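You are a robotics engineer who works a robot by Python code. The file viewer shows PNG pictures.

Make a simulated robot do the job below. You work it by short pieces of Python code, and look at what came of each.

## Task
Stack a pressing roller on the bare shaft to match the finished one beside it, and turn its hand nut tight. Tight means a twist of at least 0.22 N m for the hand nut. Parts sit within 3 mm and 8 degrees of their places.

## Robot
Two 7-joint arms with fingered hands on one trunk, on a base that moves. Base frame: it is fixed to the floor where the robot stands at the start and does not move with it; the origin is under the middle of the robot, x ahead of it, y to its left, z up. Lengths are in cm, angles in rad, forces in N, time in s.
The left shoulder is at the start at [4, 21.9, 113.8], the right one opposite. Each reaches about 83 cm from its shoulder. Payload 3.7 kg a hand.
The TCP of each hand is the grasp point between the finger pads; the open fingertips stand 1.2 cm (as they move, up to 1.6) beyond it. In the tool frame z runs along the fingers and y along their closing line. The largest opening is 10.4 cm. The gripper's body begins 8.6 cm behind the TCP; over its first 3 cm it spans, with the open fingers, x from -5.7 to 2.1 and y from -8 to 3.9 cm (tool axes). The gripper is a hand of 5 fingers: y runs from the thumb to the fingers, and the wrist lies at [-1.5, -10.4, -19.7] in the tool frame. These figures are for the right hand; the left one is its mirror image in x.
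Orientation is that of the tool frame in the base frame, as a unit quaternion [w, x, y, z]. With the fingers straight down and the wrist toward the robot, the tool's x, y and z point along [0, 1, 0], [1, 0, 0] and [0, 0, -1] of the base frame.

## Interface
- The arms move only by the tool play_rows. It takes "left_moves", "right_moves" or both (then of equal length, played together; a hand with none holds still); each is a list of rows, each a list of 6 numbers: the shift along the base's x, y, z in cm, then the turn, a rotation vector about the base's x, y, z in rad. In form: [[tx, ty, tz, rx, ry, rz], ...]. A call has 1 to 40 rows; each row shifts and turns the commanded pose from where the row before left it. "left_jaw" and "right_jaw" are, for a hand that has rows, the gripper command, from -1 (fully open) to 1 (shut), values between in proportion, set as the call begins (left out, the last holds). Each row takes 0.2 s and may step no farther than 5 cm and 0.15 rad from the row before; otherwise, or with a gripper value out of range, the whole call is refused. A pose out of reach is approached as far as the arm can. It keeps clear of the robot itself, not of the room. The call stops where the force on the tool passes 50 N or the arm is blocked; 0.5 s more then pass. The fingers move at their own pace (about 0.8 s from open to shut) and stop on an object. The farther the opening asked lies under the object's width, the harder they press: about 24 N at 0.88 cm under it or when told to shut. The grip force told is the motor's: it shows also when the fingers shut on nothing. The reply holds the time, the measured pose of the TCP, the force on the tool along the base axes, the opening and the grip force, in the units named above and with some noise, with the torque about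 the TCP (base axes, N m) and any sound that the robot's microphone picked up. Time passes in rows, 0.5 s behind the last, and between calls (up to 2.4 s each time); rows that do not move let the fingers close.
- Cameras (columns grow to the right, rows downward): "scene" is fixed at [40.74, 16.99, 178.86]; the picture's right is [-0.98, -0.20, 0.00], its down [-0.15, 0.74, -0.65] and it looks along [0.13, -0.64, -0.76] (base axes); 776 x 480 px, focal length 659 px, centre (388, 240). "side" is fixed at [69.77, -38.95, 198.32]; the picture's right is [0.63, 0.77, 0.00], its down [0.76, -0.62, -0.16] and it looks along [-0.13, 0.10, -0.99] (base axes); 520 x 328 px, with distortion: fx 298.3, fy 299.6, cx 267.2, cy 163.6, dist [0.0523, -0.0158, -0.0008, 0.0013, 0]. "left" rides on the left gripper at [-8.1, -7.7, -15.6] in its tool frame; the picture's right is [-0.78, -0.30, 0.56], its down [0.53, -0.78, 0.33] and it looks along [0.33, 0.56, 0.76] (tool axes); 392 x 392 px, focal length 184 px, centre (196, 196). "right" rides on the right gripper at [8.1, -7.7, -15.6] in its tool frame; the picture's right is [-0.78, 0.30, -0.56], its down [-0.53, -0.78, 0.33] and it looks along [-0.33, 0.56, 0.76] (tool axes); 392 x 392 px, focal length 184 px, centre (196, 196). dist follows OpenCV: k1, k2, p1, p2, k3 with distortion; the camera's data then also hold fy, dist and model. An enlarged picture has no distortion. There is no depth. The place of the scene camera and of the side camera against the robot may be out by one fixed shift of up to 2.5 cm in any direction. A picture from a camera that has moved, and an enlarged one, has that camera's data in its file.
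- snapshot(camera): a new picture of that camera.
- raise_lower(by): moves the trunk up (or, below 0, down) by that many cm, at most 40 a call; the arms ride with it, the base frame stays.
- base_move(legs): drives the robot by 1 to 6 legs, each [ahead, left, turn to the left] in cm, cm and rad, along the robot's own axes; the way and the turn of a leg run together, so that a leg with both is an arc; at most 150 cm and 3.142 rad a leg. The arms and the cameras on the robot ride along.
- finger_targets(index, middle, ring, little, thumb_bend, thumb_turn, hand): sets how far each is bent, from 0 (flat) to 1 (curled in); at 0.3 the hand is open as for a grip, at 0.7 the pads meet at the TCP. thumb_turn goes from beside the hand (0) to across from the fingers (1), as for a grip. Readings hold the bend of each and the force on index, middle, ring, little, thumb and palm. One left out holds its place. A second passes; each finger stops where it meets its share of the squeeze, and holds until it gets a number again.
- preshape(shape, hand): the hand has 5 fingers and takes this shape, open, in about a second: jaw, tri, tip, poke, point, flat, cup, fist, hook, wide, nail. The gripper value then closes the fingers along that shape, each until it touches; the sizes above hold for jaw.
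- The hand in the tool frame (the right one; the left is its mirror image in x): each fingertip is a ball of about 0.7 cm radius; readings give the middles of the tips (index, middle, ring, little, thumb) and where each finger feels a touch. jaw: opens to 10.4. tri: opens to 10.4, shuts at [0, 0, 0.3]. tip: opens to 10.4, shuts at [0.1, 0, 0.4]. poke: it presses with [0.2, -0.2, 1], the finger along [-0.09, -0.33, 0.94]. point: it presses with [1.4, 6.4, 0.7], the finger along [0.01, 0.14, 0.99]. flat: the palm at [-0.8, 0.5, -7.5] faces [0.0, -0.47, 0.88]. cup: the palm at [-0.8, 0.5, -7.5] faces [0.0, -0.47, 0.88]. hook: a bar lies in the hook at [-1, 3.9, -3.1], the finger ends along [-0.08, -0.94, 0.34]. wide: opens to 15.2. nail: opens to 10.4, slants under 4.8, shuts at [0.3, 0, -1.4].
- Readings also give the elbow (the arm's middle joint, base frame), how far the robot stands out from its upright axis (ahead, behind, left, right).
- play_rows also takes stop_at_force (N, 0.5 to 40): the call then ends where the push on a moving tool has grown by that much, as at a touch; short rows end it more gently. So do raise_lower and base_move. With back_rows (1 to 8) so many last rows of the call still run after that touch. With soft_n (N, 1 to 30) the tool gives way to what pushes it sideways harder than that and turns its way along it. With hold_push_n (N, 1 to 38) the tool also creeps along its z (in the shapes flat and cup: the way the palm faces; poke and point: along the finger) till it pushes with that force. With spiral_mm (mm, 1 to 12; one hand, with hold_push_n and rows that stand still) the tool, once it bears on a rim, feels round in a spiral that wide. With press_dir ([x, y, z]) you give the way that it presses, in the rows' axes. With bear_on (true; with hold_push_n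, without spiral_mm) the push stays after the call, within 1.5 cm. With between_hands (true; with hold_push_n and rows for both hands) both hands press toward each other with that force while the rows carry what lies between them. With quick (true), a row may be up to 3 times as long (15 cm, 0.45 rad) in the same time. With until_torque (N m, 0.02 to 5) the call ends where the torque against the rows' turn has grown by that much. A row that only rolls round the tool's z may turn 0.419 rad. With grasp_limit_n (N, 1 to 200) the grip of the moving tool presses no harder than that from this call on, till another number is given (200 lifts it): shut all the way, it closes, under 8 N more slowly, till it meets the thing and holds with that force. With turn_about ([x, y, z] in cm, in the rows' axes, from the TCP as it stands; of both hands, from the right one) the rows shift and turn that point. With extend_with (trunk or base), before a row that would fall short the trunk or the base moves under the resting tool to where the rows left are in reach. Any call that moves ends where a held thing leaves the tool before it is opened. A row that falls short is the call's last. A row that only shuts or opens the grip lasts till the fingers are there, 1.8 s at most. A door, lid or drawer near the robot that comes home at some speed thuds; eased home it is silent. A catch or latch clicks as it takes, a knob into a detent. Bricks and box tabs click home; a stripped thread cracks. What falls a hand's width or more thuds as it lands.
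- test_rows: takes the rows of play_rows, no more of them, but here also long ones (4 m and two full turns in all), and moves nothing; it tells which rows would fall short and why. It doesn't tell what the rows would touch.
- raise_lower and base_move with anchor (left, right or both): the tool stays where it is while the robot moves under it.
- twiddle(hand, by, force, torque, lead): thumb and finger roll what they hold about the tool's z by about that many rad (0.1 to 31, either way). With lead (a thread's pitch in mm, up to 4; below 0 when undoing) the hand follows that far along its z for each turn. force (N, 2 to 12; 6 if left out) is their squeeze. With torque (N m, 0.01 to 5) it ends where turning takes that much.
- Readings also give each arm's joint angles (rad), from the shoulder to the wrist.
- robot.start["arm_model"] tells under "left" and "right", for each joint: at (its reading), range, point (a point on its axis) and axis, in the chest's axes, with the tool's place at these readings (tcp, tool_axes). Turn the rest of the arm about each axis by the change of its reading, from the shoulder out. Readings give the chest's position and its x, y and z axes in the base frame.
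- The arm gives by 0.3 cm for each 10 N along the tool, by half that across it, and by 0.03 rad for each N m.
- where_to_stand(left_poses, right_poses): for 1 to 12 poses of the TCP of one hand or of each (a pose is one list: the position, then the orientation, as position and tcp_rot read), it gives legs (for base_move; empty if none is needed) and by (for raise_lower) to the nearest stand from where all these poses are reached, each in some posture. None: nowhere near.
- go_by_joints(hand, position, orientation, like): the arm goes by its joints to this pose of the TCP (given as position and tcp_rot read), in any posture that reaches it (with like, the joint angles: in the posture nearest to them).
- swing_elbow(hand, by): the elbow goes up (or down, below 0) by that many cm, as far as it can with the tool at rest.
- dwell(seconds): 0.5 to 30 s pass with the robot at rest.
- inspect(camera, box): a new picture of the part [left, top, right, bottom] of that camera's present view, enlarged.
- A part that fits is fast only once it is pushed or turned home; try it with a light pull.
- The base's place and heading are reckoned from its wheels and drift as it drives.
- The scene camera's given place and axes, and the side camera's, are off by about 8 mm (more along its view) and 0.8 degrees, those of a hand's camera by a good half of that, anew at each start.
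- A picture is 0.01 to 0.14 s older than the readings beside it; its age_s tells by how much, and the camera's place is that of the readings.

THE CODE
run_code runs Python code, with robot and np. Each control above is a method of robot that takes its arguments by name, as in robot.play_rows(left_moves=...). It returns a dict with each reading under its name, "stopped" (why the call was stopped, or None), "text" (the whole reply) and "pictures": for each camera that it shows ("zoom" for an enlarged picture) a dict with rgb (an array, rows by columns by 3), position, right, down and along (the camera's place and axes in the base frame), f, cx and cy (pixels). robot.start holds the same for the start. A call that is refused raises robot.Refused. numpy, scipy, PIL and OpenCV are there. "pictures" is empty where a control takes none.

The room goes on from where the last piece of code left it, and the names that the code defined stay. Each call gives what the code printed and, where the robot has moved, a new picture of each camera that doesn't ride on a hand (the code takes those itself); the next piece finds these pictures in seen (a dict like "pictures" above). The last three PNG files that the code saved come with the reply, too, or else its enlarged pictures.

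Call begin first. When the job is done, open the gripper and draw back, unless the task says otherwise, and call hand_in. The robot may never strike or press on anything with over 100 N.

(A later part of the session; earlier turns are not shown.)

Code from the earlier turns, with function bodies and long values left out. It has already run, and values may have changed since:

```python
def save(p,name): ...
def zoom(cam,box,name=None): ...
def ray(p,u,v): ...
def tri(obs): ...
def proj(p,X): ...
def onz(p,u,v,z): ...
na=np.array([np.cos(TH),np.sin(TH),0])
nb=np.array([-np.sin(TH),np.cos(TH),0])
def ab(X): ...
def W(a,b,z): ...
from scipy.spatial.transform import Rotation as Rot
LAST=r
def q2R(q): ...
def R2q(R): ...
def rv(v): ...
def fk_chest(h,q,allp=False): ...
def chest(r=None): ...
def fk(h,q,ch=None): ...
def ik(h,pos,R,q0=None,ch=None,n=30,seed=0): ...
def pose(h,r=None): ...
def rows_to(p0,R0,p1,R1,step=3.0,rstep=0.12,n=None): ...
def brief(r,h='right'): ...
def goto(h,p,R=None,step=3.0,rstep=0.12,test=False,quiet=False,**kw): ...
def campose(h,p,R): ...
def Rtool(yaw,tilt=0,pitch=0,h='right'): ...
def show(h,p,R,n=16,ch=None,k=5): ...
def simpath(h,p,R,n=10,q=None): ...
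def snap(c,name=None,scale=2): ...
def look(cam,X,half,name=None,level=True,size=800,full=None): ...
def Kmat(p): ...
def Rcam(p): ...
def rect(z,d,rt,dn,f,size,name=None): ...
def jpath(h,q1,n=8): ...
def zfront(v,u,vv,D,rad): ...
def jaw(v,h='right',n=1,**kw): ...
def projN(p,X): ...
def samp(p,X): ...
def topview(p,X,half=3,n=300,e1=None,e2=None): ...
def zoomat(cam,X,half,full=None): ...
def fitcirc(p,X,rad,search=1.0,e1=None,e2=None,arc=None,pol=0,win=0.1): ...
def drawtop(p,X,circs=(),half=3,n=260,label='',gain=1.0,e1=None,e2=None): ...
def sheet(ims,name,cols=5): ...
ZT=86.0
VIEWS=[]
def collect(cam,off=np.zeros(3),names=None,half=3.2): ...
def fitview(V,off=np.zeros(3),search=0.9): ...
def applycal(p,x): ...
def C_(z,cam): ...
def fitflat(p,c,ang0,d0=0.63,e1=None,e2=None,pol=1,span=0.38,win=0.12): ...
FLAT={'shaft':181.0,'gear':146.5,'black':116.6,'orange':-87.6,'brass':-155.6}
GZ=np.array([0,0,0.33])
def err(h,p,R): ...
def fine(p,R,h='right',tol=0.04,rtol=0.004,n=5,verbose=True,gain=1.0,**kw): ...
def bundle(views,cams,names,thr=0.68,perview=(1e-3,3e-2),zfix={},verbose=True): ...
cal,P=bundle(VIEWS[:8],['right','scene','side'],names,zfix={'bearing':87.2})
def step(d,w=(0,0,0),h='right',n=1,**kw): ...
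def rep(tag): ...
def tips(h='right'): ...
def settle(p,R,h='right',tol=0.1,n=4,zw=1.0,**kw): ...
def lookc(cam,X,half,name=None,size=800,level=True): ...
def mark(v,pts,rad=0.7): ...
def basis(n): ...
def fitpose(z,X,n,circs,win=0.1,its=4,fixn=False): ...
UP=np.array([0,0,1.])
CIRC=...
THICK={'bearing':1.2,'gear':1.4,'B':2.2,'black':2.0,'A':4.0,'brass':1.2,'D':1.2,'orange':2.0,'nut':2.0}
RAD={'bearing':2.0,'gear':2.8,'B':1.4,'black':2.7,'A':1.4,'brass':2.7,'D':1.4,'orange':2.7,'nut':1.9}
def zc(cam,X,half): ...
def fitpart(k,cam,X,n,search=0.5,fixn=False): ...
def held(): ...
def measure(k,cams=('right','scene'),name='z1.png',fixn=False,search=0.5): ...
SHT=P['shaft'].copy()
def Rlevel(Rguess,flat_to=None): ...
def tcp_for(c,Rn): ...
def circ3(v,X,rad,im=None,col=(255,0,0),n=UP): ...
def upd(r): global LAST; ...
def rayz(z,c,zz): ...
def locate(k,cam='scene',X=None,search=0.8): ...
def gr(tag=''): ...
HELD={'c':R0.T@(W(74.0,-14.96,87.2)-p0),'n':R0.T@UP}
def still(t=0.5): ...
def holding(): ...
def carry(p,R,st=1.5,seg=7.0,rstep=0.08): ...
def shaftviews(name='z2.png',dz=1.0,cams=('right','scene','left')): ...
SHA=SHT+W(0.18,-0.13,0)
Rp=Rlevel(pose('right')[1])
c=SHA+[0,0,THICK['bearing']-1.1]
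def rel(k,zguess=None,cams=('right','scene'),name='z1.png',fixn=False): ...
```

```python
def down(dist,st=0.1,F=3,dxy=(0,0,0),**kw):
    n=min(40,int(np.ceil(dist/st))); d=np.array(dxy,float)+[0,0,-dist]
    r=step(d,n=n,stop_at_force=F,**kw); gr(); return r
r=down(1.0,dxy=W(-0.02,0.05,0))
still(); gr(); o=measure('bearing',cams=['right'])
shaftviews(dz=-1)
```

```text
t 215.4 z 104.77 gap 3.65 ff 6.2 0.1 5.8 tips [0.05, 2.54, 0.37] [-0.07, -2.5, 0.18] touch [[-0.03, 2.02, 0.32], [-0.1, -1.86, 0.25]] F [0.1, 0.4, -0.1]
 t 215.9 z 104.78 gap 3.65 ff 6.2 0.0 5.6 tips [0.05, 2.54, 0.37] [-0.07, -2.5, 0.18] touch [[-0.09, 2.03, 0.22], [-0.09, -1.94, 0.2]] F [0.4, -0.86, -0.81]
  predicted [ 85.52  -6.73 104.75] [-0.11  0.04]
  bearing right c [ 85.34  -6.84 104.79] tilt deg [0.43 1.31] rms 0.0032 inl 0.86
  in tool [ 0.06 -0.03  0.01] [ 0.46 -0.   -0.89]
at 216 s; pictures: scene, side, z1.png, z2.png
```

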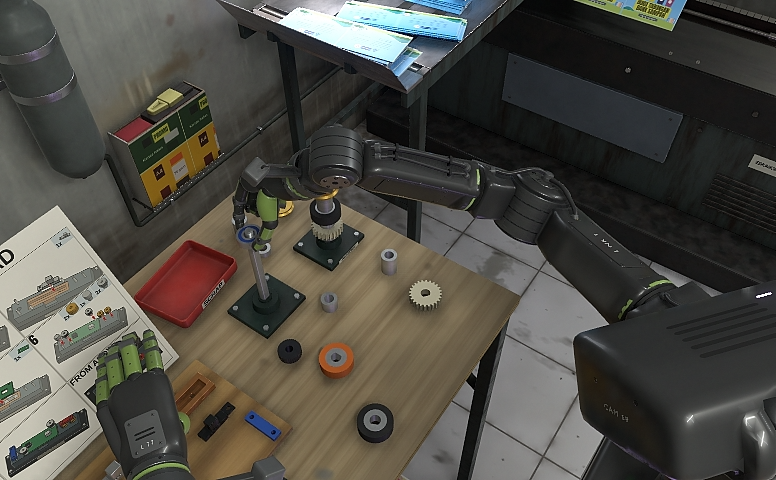

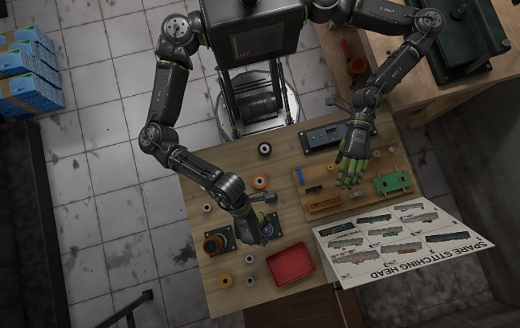

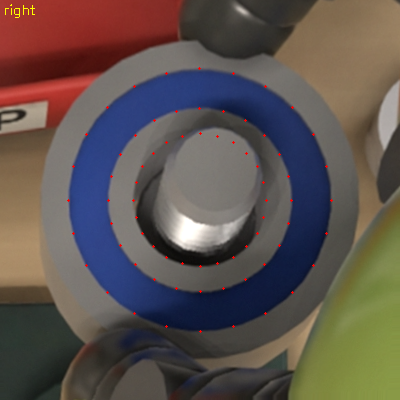

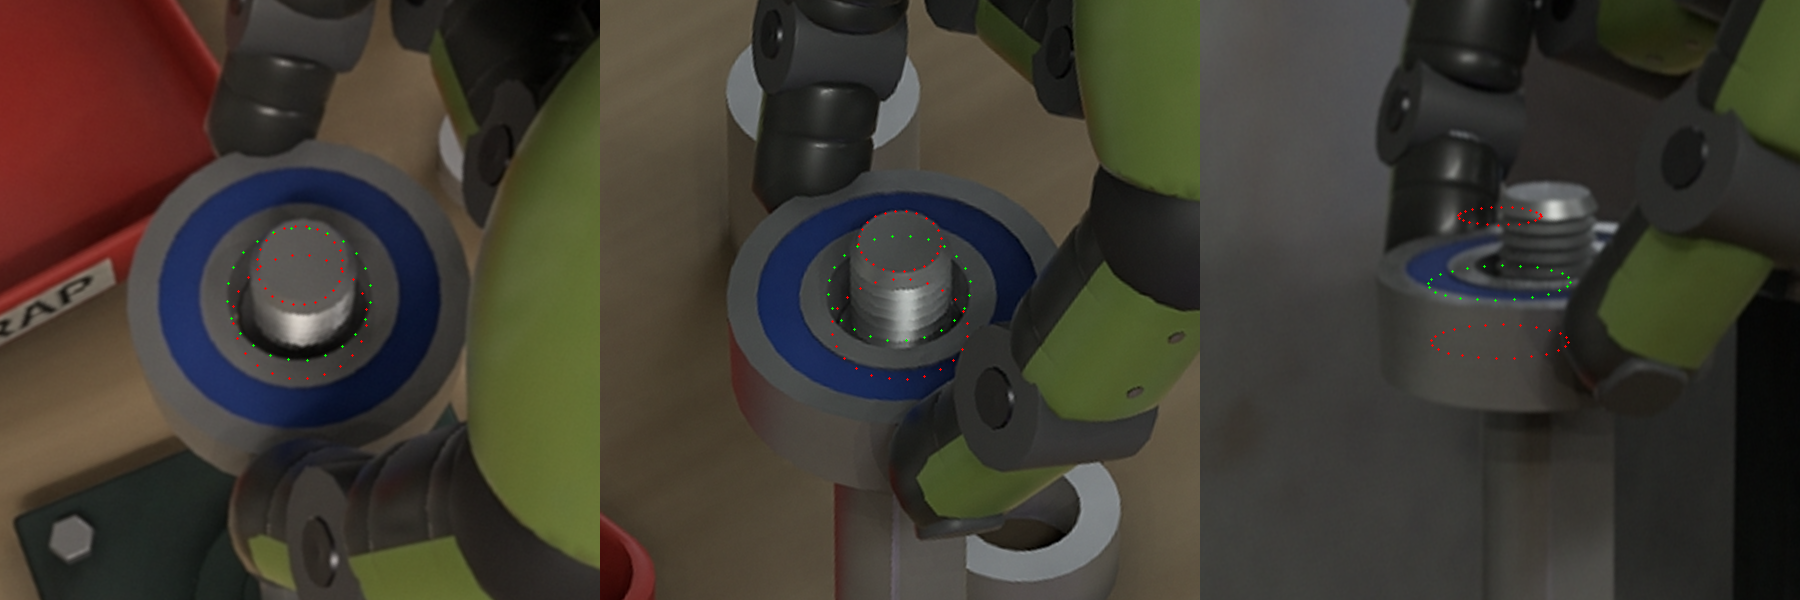

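```python
def slide(zstop,st=0.25,F=4,seg=2.5):
    for i in range(12):
        X,n=held(); rem=X[2]-zstop
        if rem<0.1: break
        still(); f=np.array(LAST['right_mean force']); f[2]=0
        corr=np.clip(f*0.03,-0.08,0.08) if np.linalg.norm(f)>0.8 else np.zeros(3)
        r=down(min(seg,rem),st=st,F=F,dxy=corr)
        if r['stopped'] or not holding(): break
    still(); gr('end'); print('top at',ab(held()[0]),'palm',LAST['right_finger forces'])
slide(98.5)
a=lookc('right',SHT+[0,0,-3],6,size=600); b=lookc('scene',SHT+[0,0,-3],7,size=600); l=lookc('left',SHT+[0,0,-3],7,size=600)
sheet([a['rgb'],b['rgb'],l['rgb']],'z1.png',3)
```

```text
t 218.8 z 102.40 gap 3.65 ff 5.9 0.1 6.0 tips [0.05, 2.54, 0.37] [-0.09, -2.48, 0.16] touch [[-0.07, 2.05, 0.35], [-0.18, -1.94, 0.24]] F [0.8, 0.6, -0.4]
 t 221.7 z 99.71 gap 3.67 ff 6.3 0.0 5.8 tips [0.05, 2.54, 0.37] [0.01, -2.57, 0.31] touch [[-0.09, 1.85, 0.32], [-0.14, -1.86, 0.17]] F [1.5, 0.8, 0.3]
 t 223.5 z 98.61 gap 3.67 ff 5.4 0.0 5.9 tips [-0.01, 2.42, 0.39] [0.01, -2.57, 0.31] touch [[-0.1, 2.06, 0.25], [-0.23, -1.89, 0.18]] F [0.1, 1.3, -0.8]
 t 224.5 z 98.43 gap 3.66 ff 5.5 0.1 5.8 tips [0.01, 2.49, 0.41] [0.04, -2.54, 0.24] touch [[-0.12, 2.03, 0.21], [-0.07, -1.93, 0.24]] F [0.2, 0.3, -1.4]
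end t 225.0 z 98.42 gap 3.58 ff 5.5 0.0 5.5 tips [-0.01, 2.34, 0.41] [0.12, -2.51, 0.29] touch [[-0.14, 2.06, 0.29], [-0.13, -1.91, 0.15]] F [0.5, 0.34, -0.41]
top at [85.43 -6.95 98.43] palm [5.5, 0.0, 0.0, 0.0, 5.5, 0.1]
at 225 s; pictures: scene, side, z1.png
```

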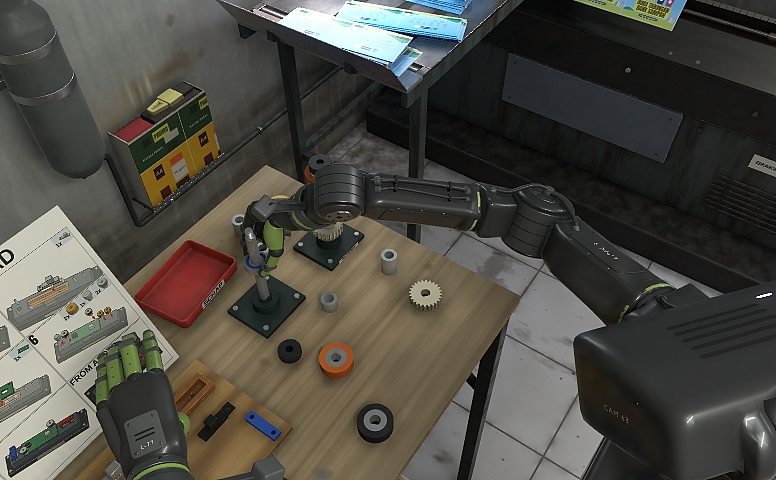

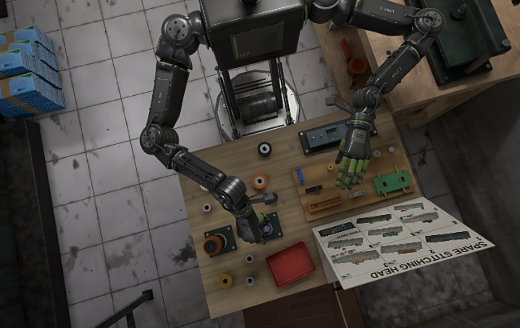

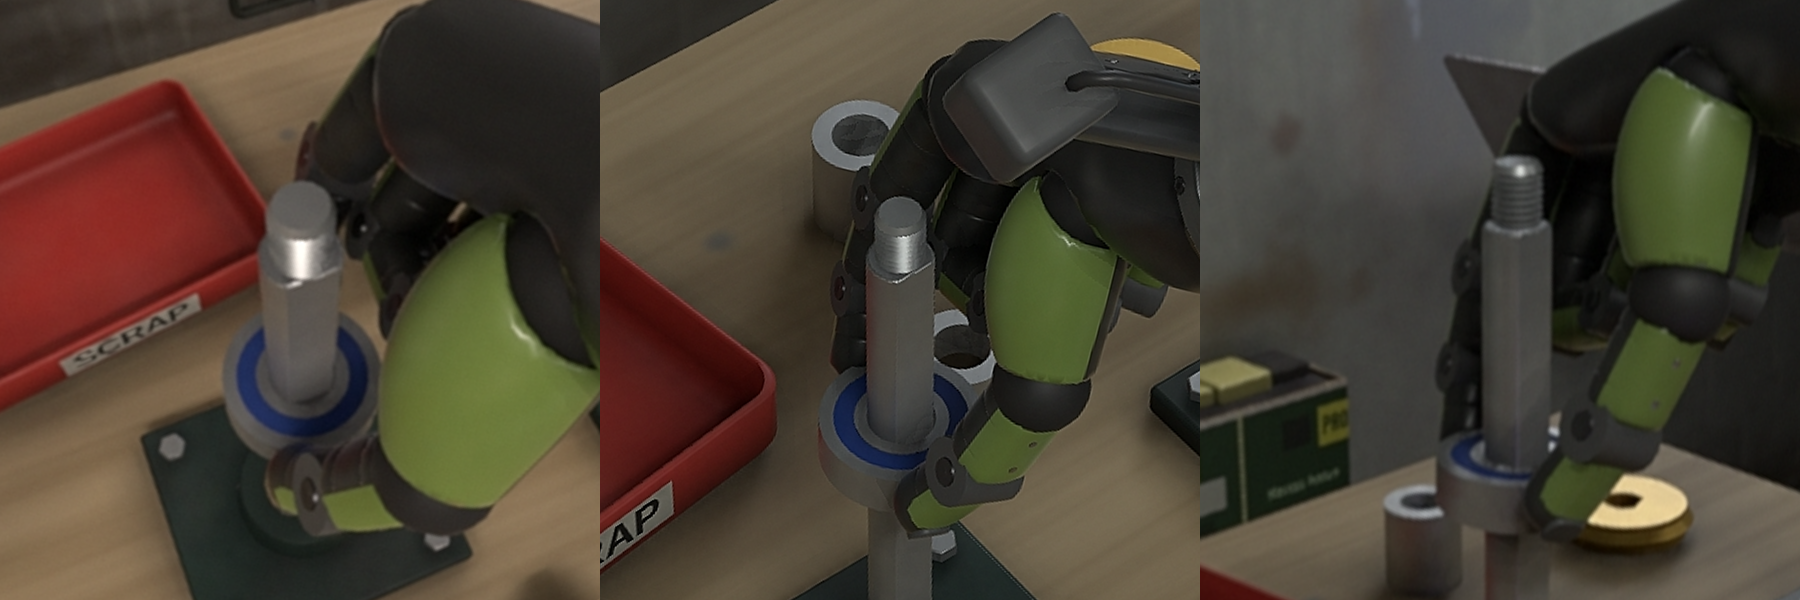

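```python
slide(91.2)
if not LAST['stopped'] and holding():
    down(1.5,st=0.1,F=2.5); still(); gr(); print(ab(held()[0]))
X=W(85.34,-6.85,91)
a=lookc('right',X,5,size=600); b=lookc('scene',X,5,size=600); l=lookc('left',X,5,size=600)
sheet([a['rgb'],b['rgb'],l['rgb']],'z1.png',3)
```

```text
t 228.0 z 95.96 gap 3.6 ff 7.0 0.1 5.4 tips [-0.02, 2.53, 0.4] [-0.17, -2.42, 0.31] touch [[-0.07, 1.98, 0.31], [-0.25, -1.89, 0.17]] F [1.5, -0.4, 0.8]
 t 230.9 z 93.41 gap 3.67 ff 5.5 0.0 6.1 tips [0.07, 2.49, 0.41] [0.0, -2.51, 0.18] touch [[-0.08, 2.0, 0.32], [-0.15, -1.94, 0.16]] F [-0.4, 0.3, 0.2]
 t 233.6 z 91.12 gap 3.54 ff 5.1 0.0 6.1 tips [0.07, 2.49, 0.41] [0.05, -2.42, 0.34] touch [[-0.11, 1.97, 0.29], [-0.14, -1.96, 0.21]] F [-1.0, -0.1, -1.0]
end t 234.2 z 91.12 gap 3.54 ff 5.2 0.0 6.1 tips [0.07, 2.49, 0.41] [0.05, -2.42, 0.34] touch [[-0.13, 1.99, 0.29], [-0.23, -1.87, 0.26]] F [-0.57, 0.53, 0.1]
top at [85.45 -6.77 91.13] palm [5.2, 0.0, 0.1, 0.1, 6.1, 0.0]
!! stopped in row 13 (right hand): the force on the tool changed by as much as was asked; the commanded pose now lies on the row's line, as far along as the tool got {}
 t 237.3 z 90.20 gap 3.55 ff 6.0 0.1 6.3 tips [0.07, 2.49, 0.41] [0.05, -2.42, 0.34] touch [[-0.08, 2.05, 0.38], [-0.07, -1.89, 0.21]] F [-0.1, -0.5, -0.5]
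 t 237.8 z 90.21 gap 3.55 ff 5.8 0.0 6.2 tips [0.07, 2.49, 0.41] [0.05, -2.42, 0.34] touch [[-0.13, 2.01, 0.3], [-0.15, -1.87, 0.23]] F [-0.03, 0.55, -0.43]
[85.37 -6.8  90.22]
at 238 s; pictures: scene, side, z1.png
```

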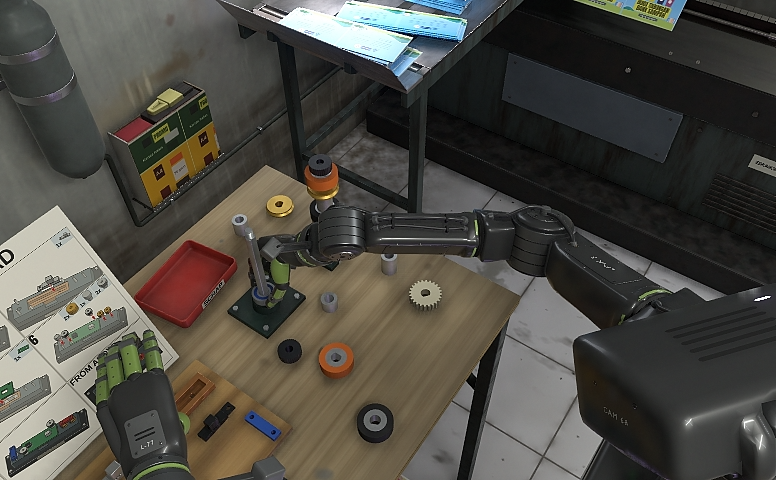

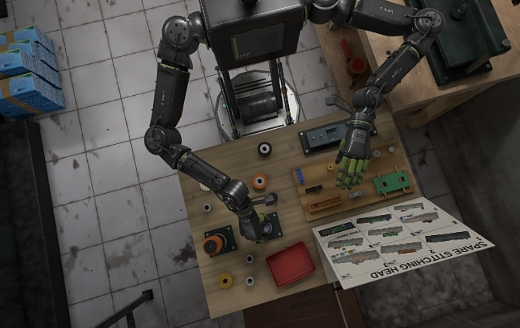

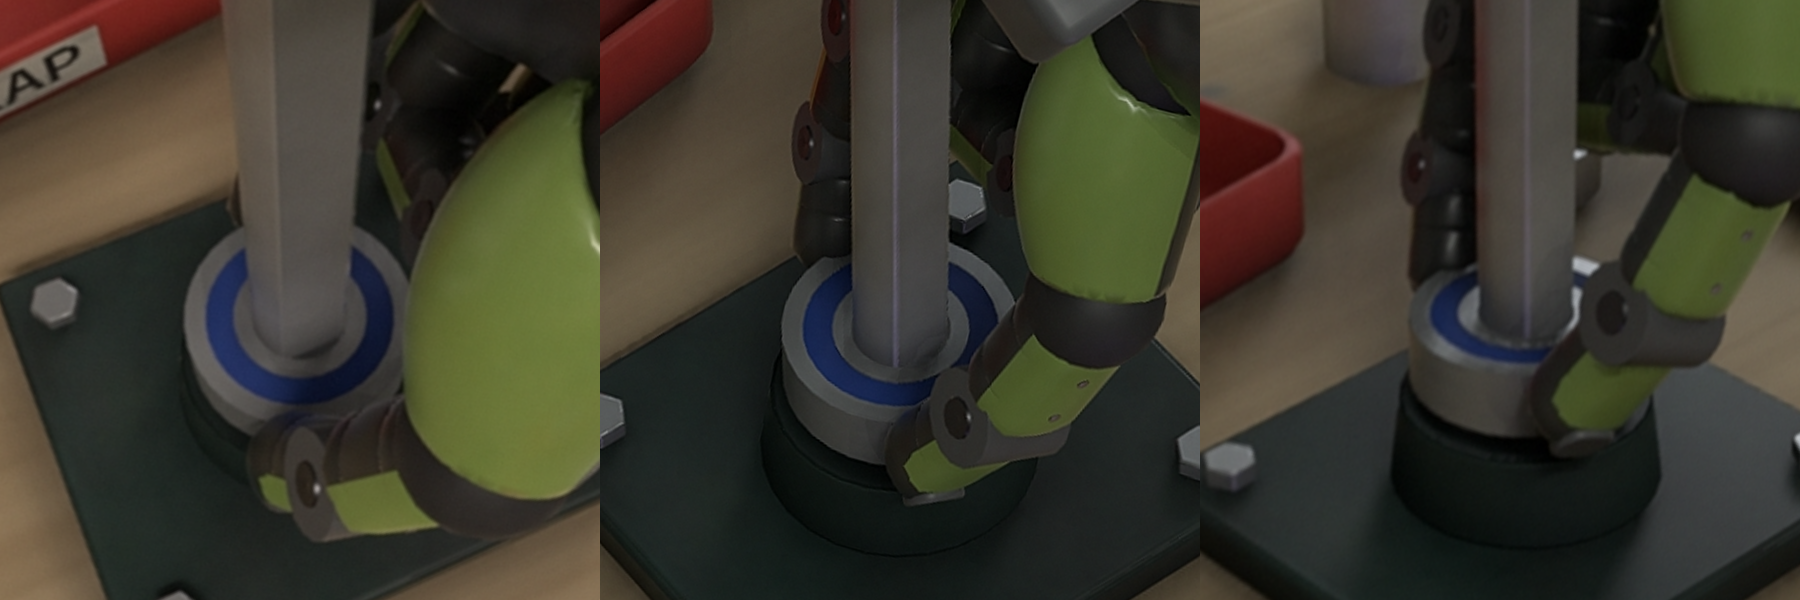

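```python
def gapcmd(g): return float(np.clip(1-g/5.2,-1,1))
def release(k,extra=1.8):
    jaw(gapcmd(2*RAD[k]+extra),n=3); gr('open')
    p0,R0=pose('right')
    goto('right',p0-R0[:,2]*7,R0,step=1.0,quiet=True)
release('bearing')
R=Rtool(-0.8,0.45,-0.012)
goto('right',W(76,-13,101),Rtool(-0.5,0.45),quiet=True)
G=P['gear'].copy(); G[2]=86.95
t=goto('right',G-R@GZ+[0,0,8],R,test=True)
simpath('right',G-R@GZ,R,n=4)
b=lookc('scene',W(85.34,-6.85,91),5,'z1.png',size=600)
c,n,z,im=fitpart('bearing','scene',W(85.34,-6.85,90.25),UP)
```

```text
open t 239.5 z 90.23 gap 5.8 ff 0.1 0.1 0.0 tips [-0.06, 3.55, 0.39] [0.0, -3.66, 0.34] touch [] F [-0.13, 0.08, -0.21]
every row is in reach
right fingertips at the last pose, as now bent (base frame): [[50.6, -51.6, 94.7], [46.4, -48.9, 99.0], [44.6, -49.2, 99.1], [43.3, -49.6, 99.2], [48.1, -44.7, 95.0]]
   0.00 0.47 [ 1.14  0.94 -1.01  2.04  0.77 -1.46  1.68] [ 42.36 -41.45 106.57]
   0.00 0.37 [ 1.03  1.05 -1.02  2.15  0.7  -1.42  1.8 ] [ 38.88 -43.64 106.08]
   0.00 0.28 [ 0.92  1.17 -1.05  2.23  0.61 -1.37  1.92] [ 35.39 -45.42 106.25]
   0.00 0.23 [ 0.8   1.27 -1.09  2.28  0.5  -1.3   2.06] [ 32.19 -46.74 107.  ]
  bearing scene c [85.19 -6.76 90.47] tilt deg [ 0.05 -0.03] rms 0.0059 inl 0.71
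at 243 s; pictures: scene, side, z1.png
```

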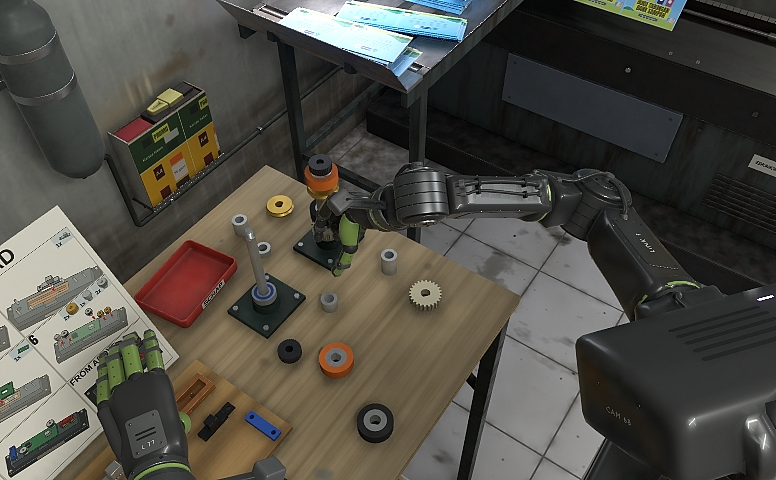

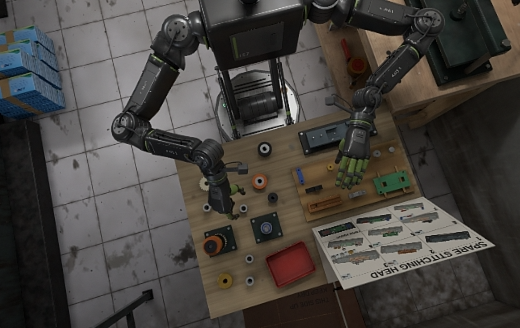

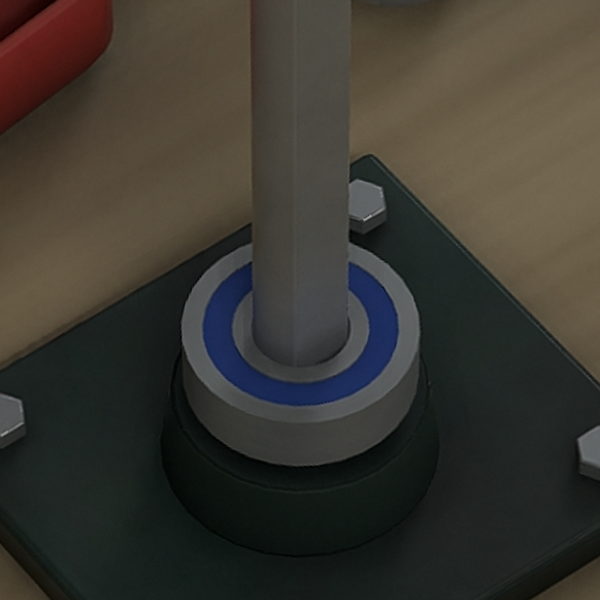

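```python
def approach(k,R,gz,extra=1.6,hover=2.5,pre=7):
    G=P[k].copy(); G[2]=gz
    goto('right',G-R@GZ+[0,0,pre],R,step=2.5,quiet=True,right_jaw=gapcmd(2*RAD[k]+extra))
    hz=max(hover,ZT+THICK[k]+1.3-gz)
    goto('right',G-R@GZ+[0,0,hz],R,step=1.2,quiet=True); settle(G-R@GZ+[0,0,hz],R); still()
    Xb,im=locate(k,'right',search=0.6); print('located',ab(Xb),'was',ab(P[k]))
    if np.linalg.norm(Xb-P[k])<0.7: G[:2]=Xb[:2]; P[k]=Xb
    else: raise RuntimeError('check location')
    goto('right',G-R@GZ+[0,0,0.35],R,step=0.5,quiet=True); settle(G-R@GZ+[0,0,0.35],R,tol=0.09)
    return G
def tipviews(G,half=5,name='z1.png'):
    a=lookc('right',G,half,size=600); b=lookc('scene',G,half,size=600)
    sheet([mark(a,tips()),mark(b,tips())],name,2)
def touchdown():
    r=upd(robot.play_rows(right_moves=[[0]*6]*5,hold_push_n=1.5,press_dir=[0,0,-1])); gr('down'); print([ab(t) for t in tips()])
G=approach('gear',R,86.95)
touchdown()
tipviews(G)
```

```text
err [-0.06, -0.06, 0.04] [0.0009, 0.0008, -0.0002]
  gear right c [ 64.51 -24.12  87.36] tilt deg [ 0. -0.] rms 0.0032 inl 0.79
located [ 64.5  -24.11  87.4 ] was [ 64.57 -24.03  87.4 ]
   err [0.03, -0.07, 0.03] [0.0009, 0.0008, -0.0002]
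down t 251.9 z 87.33 gap 7.15 ff 0.0 0.1 0.1 tips [-0.09, 4.29, 0.41] [0.04, -4.37, 0.36] touch [] F [-0.24, 0.04, -0.04]
[array([ 67.46, -27.19,  86.87]), array([ 61.5 , -20.91,  87.07])]
at 252 s; pictures: scene, side, z1.png
```

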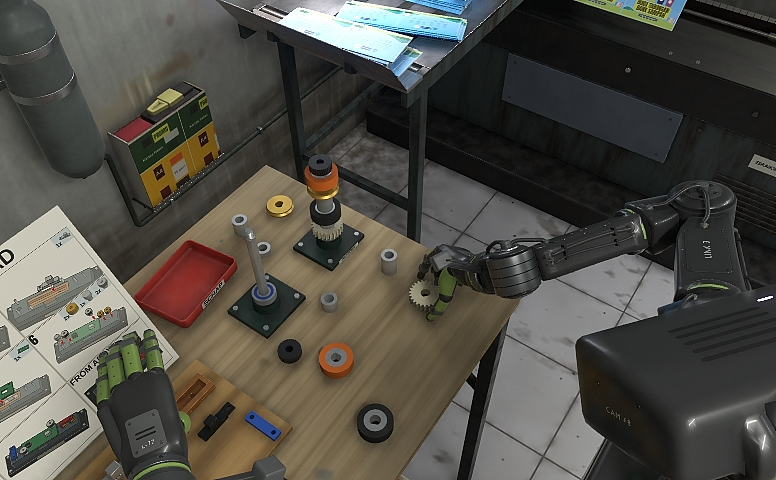

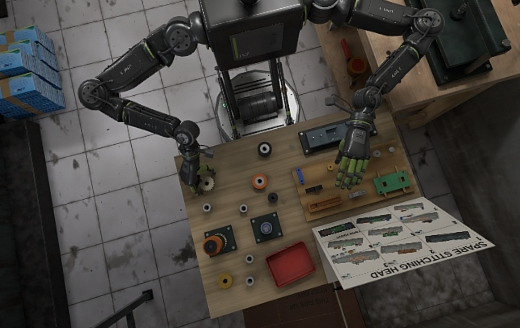

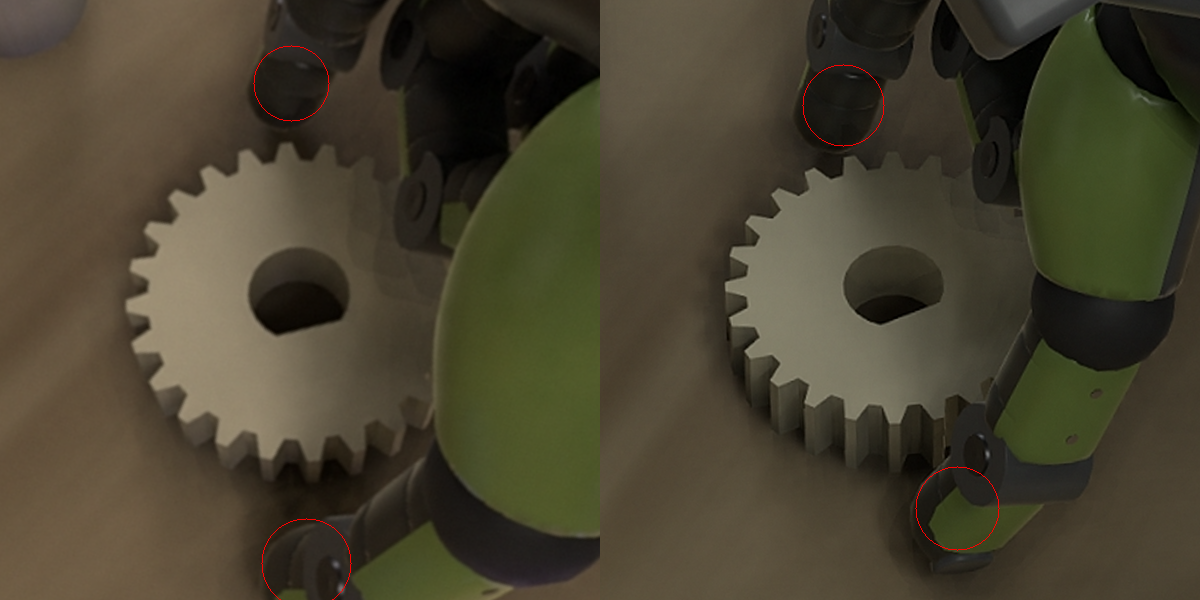

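```python
z=C_(VIEWS[6]['z']['gear'],'scene'); cg=fitcirc(z,W(64.57,-24.03,87.4),0.83,search=0.2,pol=1)[0]
for rad in [2.8,2.5]: print(fitcirc(z,cg,rad,search=0,win=0.08,pol=-1)[1:])
def grab(k,force=7):
    jaw(1,n=2,grasp_limit_n=force); gr('shut'); still()
    p0,R0=pose('right'); HELD.clear(); HELD.update({'c':R0.T@(P[k]-p0),'n':R0.T@UP})
    if k in FLAT: a=np.radians(FLAT[k]); HELD['f']=R0.T@(np.cos(a)*na+np.sin(a)*nb)
    measure(k,cams=['right'],name=None)
    step([0,0,0.8],n=4); gr('lift'); still(1.5); gr('hold')
    return measure(k)
CIRC['gear']=[(0.828,0,1),(2.8,0,-1),(2.5,0,-1)]
o=grab('gear')
```

```text
(np.float64(2.7990665882163053), 0.004732340913561702, 0.7833333333333333)
(np.float64(2.4556915582016114), 0.009228097380595806, 0.7416666666666667)
shut t 253.8 z 87.28 gap 4.9 ff 7.4 0.0 6.4 tips [-0.04, 2.93, 0.42] [-0.01, -3.42, 0.28] touch [[0.02, 2.61, 0.57], [-0.01, -2.93, 0.32]] F [-0.06, -0.29, 0.43]
  predicted [ 64.5  -24.11  87.4 ] [-0.  0.]
  gear right c [ 64.33 -23.89  87.42] tilt deg [ 1.29 -2.29] rms 0.0085 inl 0.45
  flat 147.5 d 0.654 q 1.00
  in tool [ 0.22 -0.31 -0.05] [ 0.42  0.04 -0.9 ]
lift t 255.5 z 88.11 gap 4.89 ff 6.4 0.1 6.6 tips [-0.04, 2.93, 0.42] [-0.01, -3.42, 0.28] touch [[0.06, 2.49, 0.39], [0.04, -2.88, 0.26]] F [1.2, -0.2, -0.8]
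hold t 257.0 z 88.09 gap 4.89 ff 6.4 0.0 6.5 tips [-0.04, 2.93, 0.42] [-0.01, -3.42, 0.28] touch [[0.08, 2.44, 0.41], [0.04, -2.89, 0.29]] F [0.13, -0.06, -0.27]
  predicted [ 64.32 -23.76  88.23] [ 1.35 -2.39]
  gear right c [ 64.68 -23.93  87.82] tilt deg [-0.57  1.34] rms 0.0078 inl 0.36
  flat 146.6 d 0.652 q 1.00
  gear scene c [ 64.68 -24.12  87.68] tilt deg [ 0.26 -0.07] rms 0.0075 inl 0.42
  in tool [0.17 0.06 0.38] [ 0.44 -0.03 -0.9 ]
at 257 s; pictures: scene, side, z1.png
```

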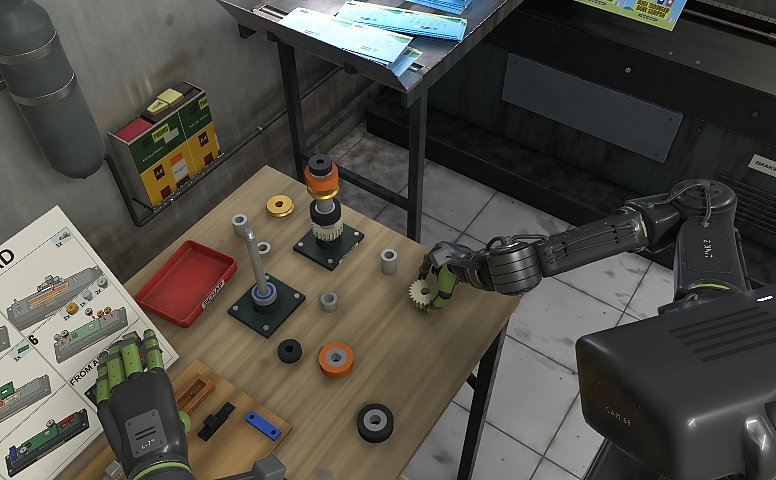

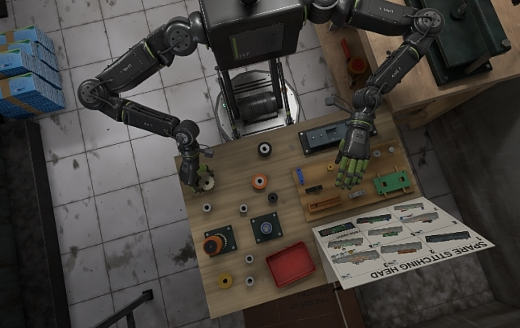

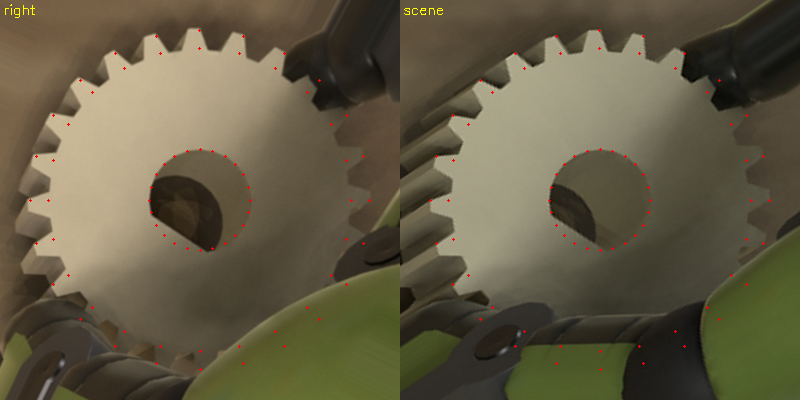

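```python
CIRC['gear']=[(0.828,0,1),(2.8,0,-1),(2.45,0,-1)]
p0,R0=pose('right'); HELD['c']=np.array([0.2,-0.28,-0.05]); HELD['n']=R0.T@UP
o=measure('gear'); o=measure('gear')
```

```text
predicted [ 64.33 -23.79  88.23] [0. 0.]
  gear right c [ 64.55 -23.81  88.23] tilt deg [ 0.16 -0.58] rms 0.0049 inl 0.48
  flat 147.0 d 0.634 q 1.00
  gear scene c [ 64.66 -24.08  87.73] tilt deg [ 0.22 -0.08] rms 0.0065 inl 0.53
  in tool [ 0.33 -0.11  0.  ] [ 0.43 -0.   -0.9 ]
  predicted [ 64.55 -23.81  88.23] [ 0.16 -0.58]
  gear right c [ 64.55 -23.81  88.22] tilt deg [ 0.27 -0.46] rms 0.0058 inl 0.50
  flat 146.9 d 0.634 q 1.00
  gear scene c [ 64.63 -24.03  87.81] tilt deg [ 0.1  -0.23] rms 0.0069 inl 0.52
  in tool [ 0.33 -0.11  0.01] [ 0.43 -0.   -0.9 ]
at 257 s; pictures: z1.png
```

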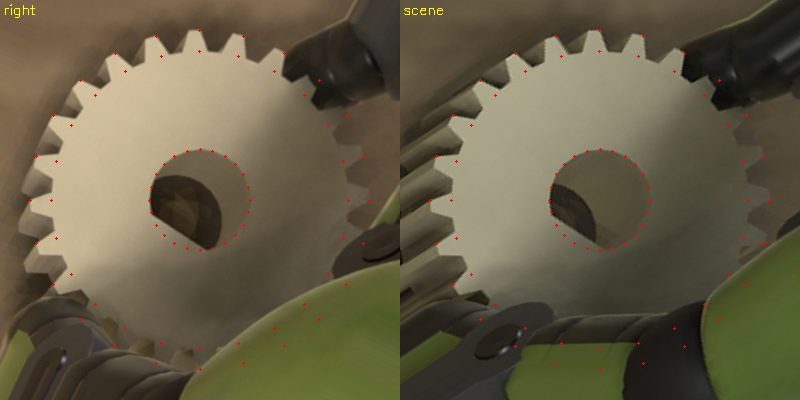

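```python
def hover(k,Rguess,via,name='z1.png'):
    Rp=Rlevel(Rguess,FLAT['shaft'] if k in FLAT else None)
    p0,R0=pose('right')
    carry(p0+[0,0,5],R0)
    c=SHA+[0,0,THICK[k]+0.7]; pt=tcp_for(c,Rp)
    for v in via: carry(W(v[0],v[1],pt[2]+0.9),Rp)
    carry(pt+[0,0,0.7],Rp)
    goto('right',pt,Rp,step=0.3,quiet=True); settle(pt,Rp); still()
    return aim(k,name)
def aim(k,name='z1.png'):
    o=measure(k,name=name)
    c=o['right'][0]; cs=rayz(o['scene'][2],o['scene'][0],c[2])
    print('shaft minus part: by hand cam',ab(SHA-c),' by scene',ab(SHT-cs))
    return o
SHA=SHT+W(0.12,-0.07,0)
o=hover('gear',pose('right')[1],[(76,-12)])
shaftviews()
```

```text
t 258.2 z 92.88 gap 4.89 ff 6.4 0.0 6.5 tips [-0.04, 2.93, 0.42] [-0.01, -3.42, 0.28] touch [[0.05, 2.48, 0.41], [0.0, -2.85, 0.29]] F [0.3, 0.3, 0.1]
 t 259.6 z 96.83 gap 4.89 ff 6.5 0.0 6.5 tips [-0.04, 2.93, 0.42] [-0.01, -3.42, 0.28] touch [[0.08, 2.52, 0.42], [0.09, -2.89, 0.23]] F [0.2, -0.3, -1.7]
 t 260.9 z 100.62 gap 4.91 ff 6.4 0.1 6.5 tips [-0.04, 2.93, 0.42] [-0.01, -3.42, 0.28] touch [[0.1, 2.58, 0.4], [-0.02, -2.93, 0.27]] F [0.3, 0.0, 0.7]
 t 262.2 z 104.76 gap 4.91 ff 6.5 0.0 6.5 tips [-0.04, 2.93, 0.42] [-0.01, -3.42, 0.28] touch [[0.06, 2.49, 0.43], [-0.06, -2.91, 0.32]] F [0.8, 0.6, -2.1]
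 t 263.5 z 108.12 gap 4.91 ff 6.5 0.0 6.5 tips [-0.04, 2.93, 0.42] [-0.01, -3.42, 0.28] touch [[0.16, 2.48, 0.36], [-0.01, -2.99, 0.25]] F [-0.7, 1.2, 0.3]
 t 264.9 z 108.63 gap 4.91 ff 6.4 0.0 6.5 tips [-0.04, 2.93, 0.42] [-0.01, -3.42, 0.28] touch [[0.13, 2.45, 0.4], [0.04, -2.89, 0.26]] F [-0.8, -0.5, -0.4]
 t 266.2 z 108.14 gap 4.91 ff 6.6 0.1 6.6 tips [-0.04, 2.93, 0.42] [-0.01, -3.42, 0.28] touch [[0.16, 2.52, 0.41], [-0.01, -2.84, 0.28]] F [1.2, -0.6, -0.1]
   err [0.09, -0.06, -0.04] [0.0024, 0.0051, -0.0028]
  predicted [ 85.37  -6.88 107.73] [-0.32  0.01]
  gear right c [ 85.35  -6.92 107.96] tilt deg [-0.12 -0.13] rms 0.0050 inl 0.56
  flat -178.8 d 0.637 q 1.00
  gear scene c [ 85.23  -6.87 107.88] tilt deg [0.03 0.2 ] rms 0.0064 inl 0.52
  in tool [ 0.39 -0.13 -0.21] [ 0.43  0.   -0.9 ]
shaft minus part: by hand cam [ 0.11  0.   -2.37]  by scene [ 0.16 -0.02 -2.37]
at 270 s; pictures: scene, side, z1.png, z2.png
```

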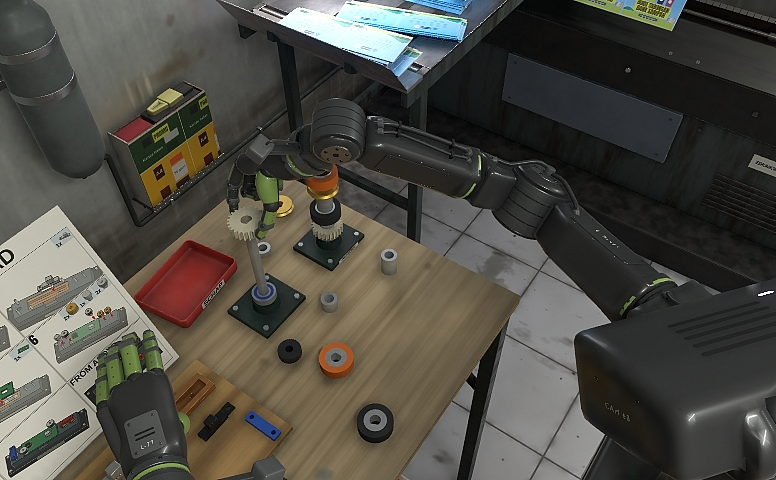

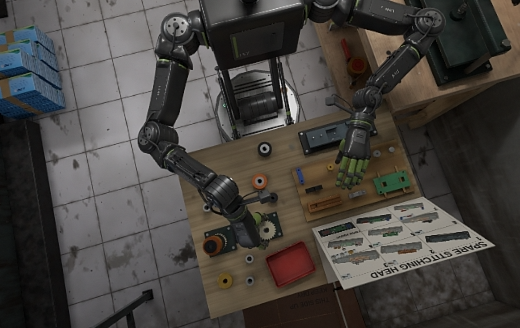

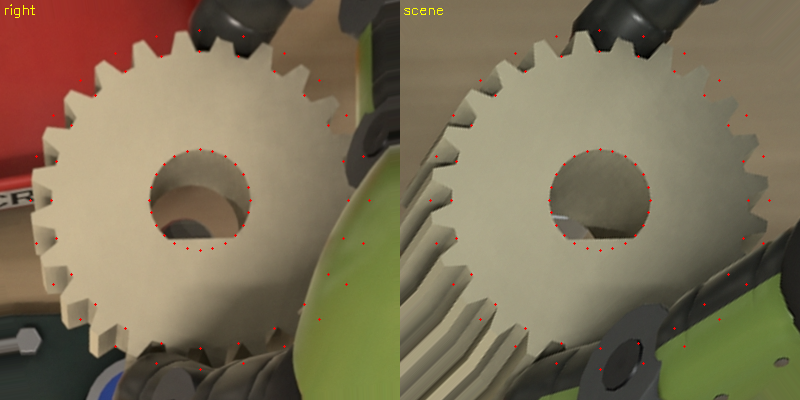

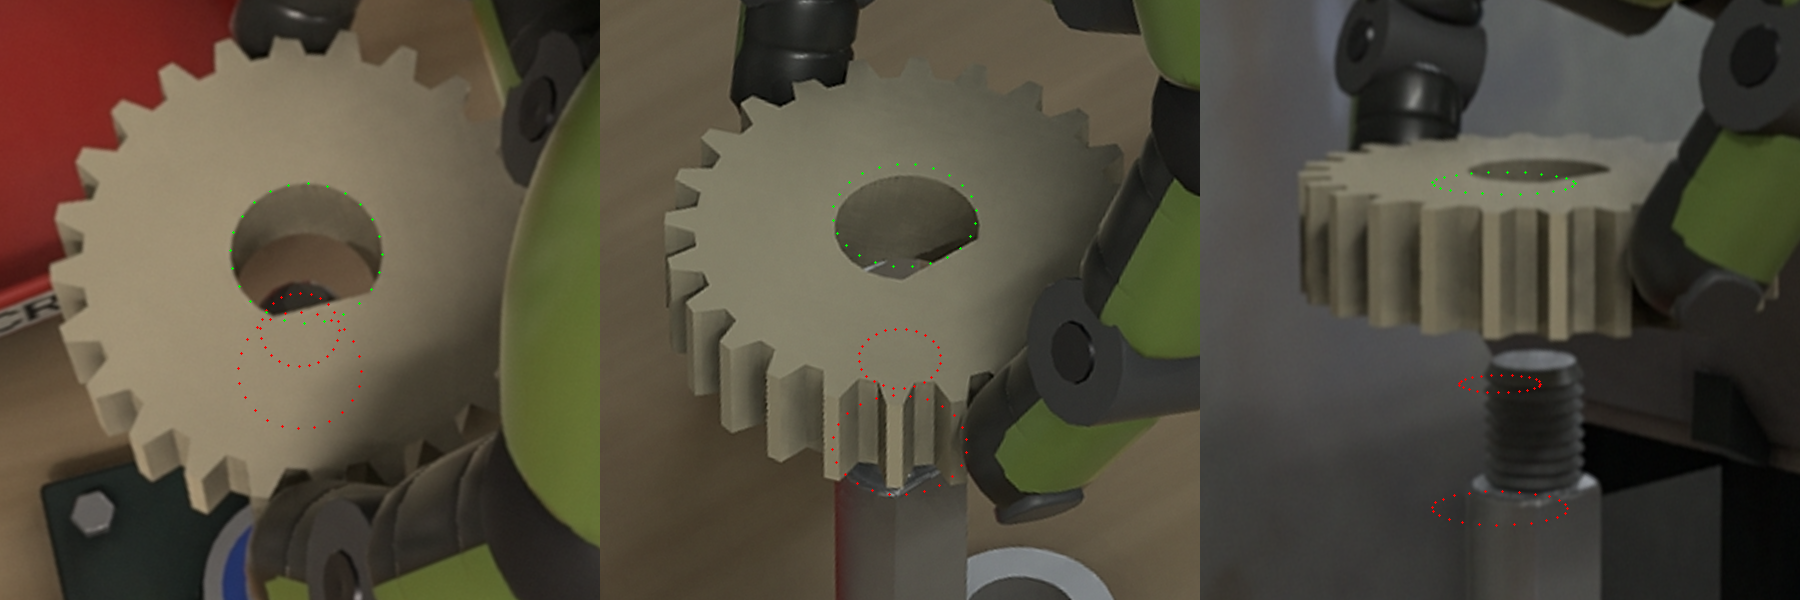

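```python
r=down(0.4,st=0.2,dxy=W(0.09,0,0),F=2.5)
r=down(1.6,st=0.15,F=2.5); still(); gr()
x=rel('gear')
```

```text
t 271.0 z 107.20 gap 4.91 ff 6.5 0.1 6.6 tips [-0.04, 2.93, 0.42] [-0.01, -3.42, 0.28] touch [[0.06, 2.54, 0.49], [0.05, -2.88, 0.28]] F [-0.2, -0.3, 0.0]
 t 273.6 z 105.71 gap 4.85 ff 6.6 0.1 6.5 tips [-0.04, 2.93, 0.42] [-0.01, -3.42, 0.28] touch [[0.14, 2.5, 0.42], [0.0, -2.92, 0.28]] F [0.2, 0.3, 0.0]
 t 274.1 z 105.72 gap 4.85 ff 6.6 0.1 6.6 tips [-0.04, 2.93, 0.42] [-0.01, -3.42, 0.28] touch [[0.08, 2.57, 0.39], [-0.01, -2.95, 0.31]] F [-0.38, 0.21, -0.3]
  gear right c [ 85.47  -6.98 105.86] tilt deg [ 0.05 -0.07] rms 0.0050 inl 0.54
  flat 181.2 d 0.636 q 1.00
   tip r 0.501 inl 0.92 offset if dz=-0.27: [-0.02  0.05 -0.27]
  gear scene c [ 85.33  -6.88 105.86] tilt deg [0.01 0.25] rms 0.0067 inl 0.50
   tip r 0.495 inl 0.79 offset if dz=-0.27: [ 0.    0.03 -0.27]
  tip minus bore centre [-0.03  0.05 -0.24] res [ 0.   -0.   -0.    0.    0.01]
at 274 s; pictures: scene, side, z1.png
```

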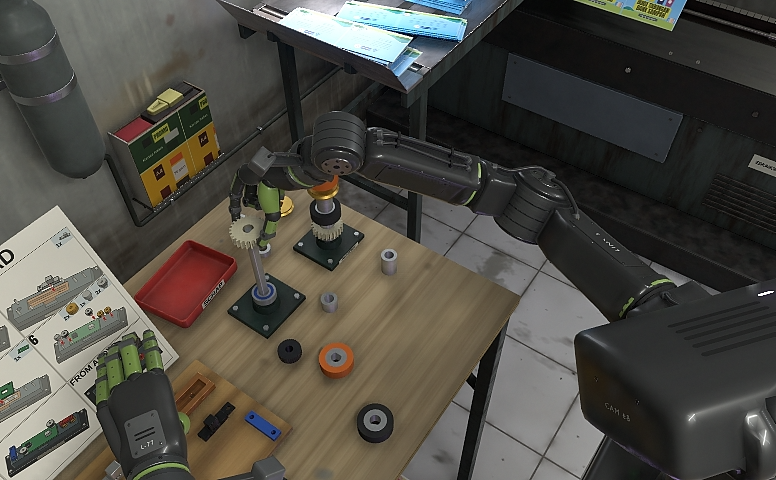

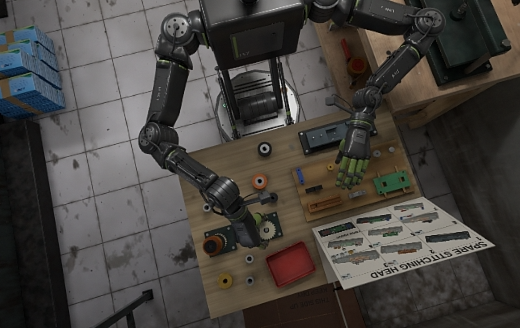

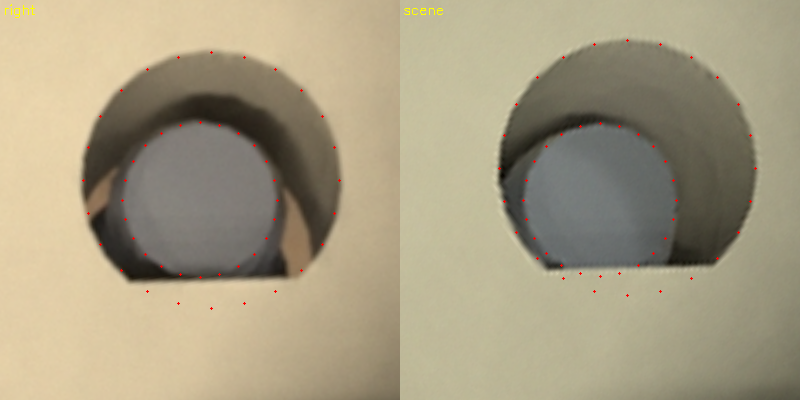

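```python
def seatviews(z,half=5,name='z1.png'):
    X=W(85.34,-6.85,z); sheet([lookc(c,X,half,size=600)['rgb'] for c in ('right','scene','left')],name,3)
r=down(0.3,dxy=W(-0.03,0.05,0)); 
if not r['stopped']: r=down(1.0)
if not r['stopped']:
    still(); o=measure('gear',cams=['right'],name=None,search=0)
    slide(92.6)
    if not LAST['stopped'] and holding():
        down(1.6,st=0.1,F=2.5); still(); gr(); print(ab(held()[0]))
seatviews(held()[0][2])
```

```text
t 275.0 z 105.46 gap 4.85 ff 6.6 0.0 6.5 tips [-0.04, 2.93, 0.42] [-0.01, -3.42, 0.28] touch [[0.08, 2.47, 0.41], [-0.01, -2.95, 0.28]] F [-0.2, -0.2, 0.1]
 t 277.3 z 104.34 gap 4.85 ff 6.7 0.1 6.7 tips [0.17, 3.01, 0.44] [-0.01, -3.42, 0.28] touch [[0.07, 2.61, 0.44], [-0.04, -2.93, 0.35]] F [0.2, -0.4, -0.2]
  predicted [ 85.48  -6.9  104.7 ] [-0.12 -0.13]
  gear right c [ 85.35  -6.92 104.54] tilt deg [-0.    0.32] rms 0.0055 inl 0.45
  flat -178.2 d 0.642 q 1.00
  in tool [ 0.28 -0.25 -0.09] [ 0.44  0.   -0.9 ]
 t 280.6 z 101.87 gap 4.85 ff 6.8 0.0 6.6 tips [0.17, 3.01, 0.44] [-0.01, -3.42, 0.28] touch [[0.13, 2.64, 0.34], [-0.02, -2.91, 0.31]] F [0.7, -0.6, -0.5]
 t 283.5 z 99.27 gap 4.85 ff 6.7 0.0 6.7 tips [0.02, 3.08, 0.4] [-0.01, -3.42, 0.28] touch [[0.11, 2.56, 0.36], [-0.06, -2.93, 0.31]] F [0.0, -1.3, 0.0]
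 t 286.4 z 96.68 gap 4.85 ff 6.7 0.0 6.7 tips [0.02, 3.08, 0.4] [-0.01, -3.42, 0.28] touch [[0.03, 2.6, 0.35], [-0.04, -2.95, 0.26]] F [-0.9, -0.5, -0.7]
 t 289.2 z 94.33 gap 4.85 ff 6.8 0.0 6.7 tips [0.09, 3.02, 0.4] [-0.01, -3.42, 0.28] touch [[0.1, 2.53, 0.44], [0.04, -2.92, 0.31]] F [-0.6, -0.4, 0.3]
 t 291.7 z 92.33 gap 4.84 ff 6.7 0.0 6.7 tips [-0.01, 2.95, 0.38] [-0.01, -3.42, 0.28] touch [[0.04, 2.53, 0.38], [0.07, -2.91, 0.29]] F [0.4, -0.1, -0.4]
end t 292.2 z 92.37 gap 4.84 ff 6.7 0.0 6.7 tips [-0.01, 2.95, 0.38] [-0.01, -3.42, 0.28] touch [[0.11, 2.48, 0.43], [-0.02, -2.93, 0.32]] F [-0.67, 0.0, -0.36]
top at [85.33 -6.95 92.57] palm [6.7, 0.0, 0.0, 0.1, 6.7, 0.0]
!! stopped in row 14 (right hand): the force on the tool changed by as much as was asked; the commanded pose now lies on the row's line, as far along as the tool got {}
 t 295.5 z 91.47 gap 4.84 ff 6.5 0.0 7.0 tips [0.1, 3.01, 0.35] [-0.01, -3.42, 0.28] touch [[0.09, 2.45, 0.4], [0.06, -2.87, 0.32]] F [-1.2, 0.7, 0.7]
 t 296.0 z 91.47 gap 4.84 ff 6.5 0.0 7.0 tips [0.1, 3.01, 0.35] [-0.01, -3.42, 0.28] touch [[0.14, 2.55, 0.35], [0.07, -2.85, 0.22]] F [-0.6, -0.18, 1.22]
[85.3  -6.93 91.67]
at 296 s; pictures: scene, side, z1.png
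```

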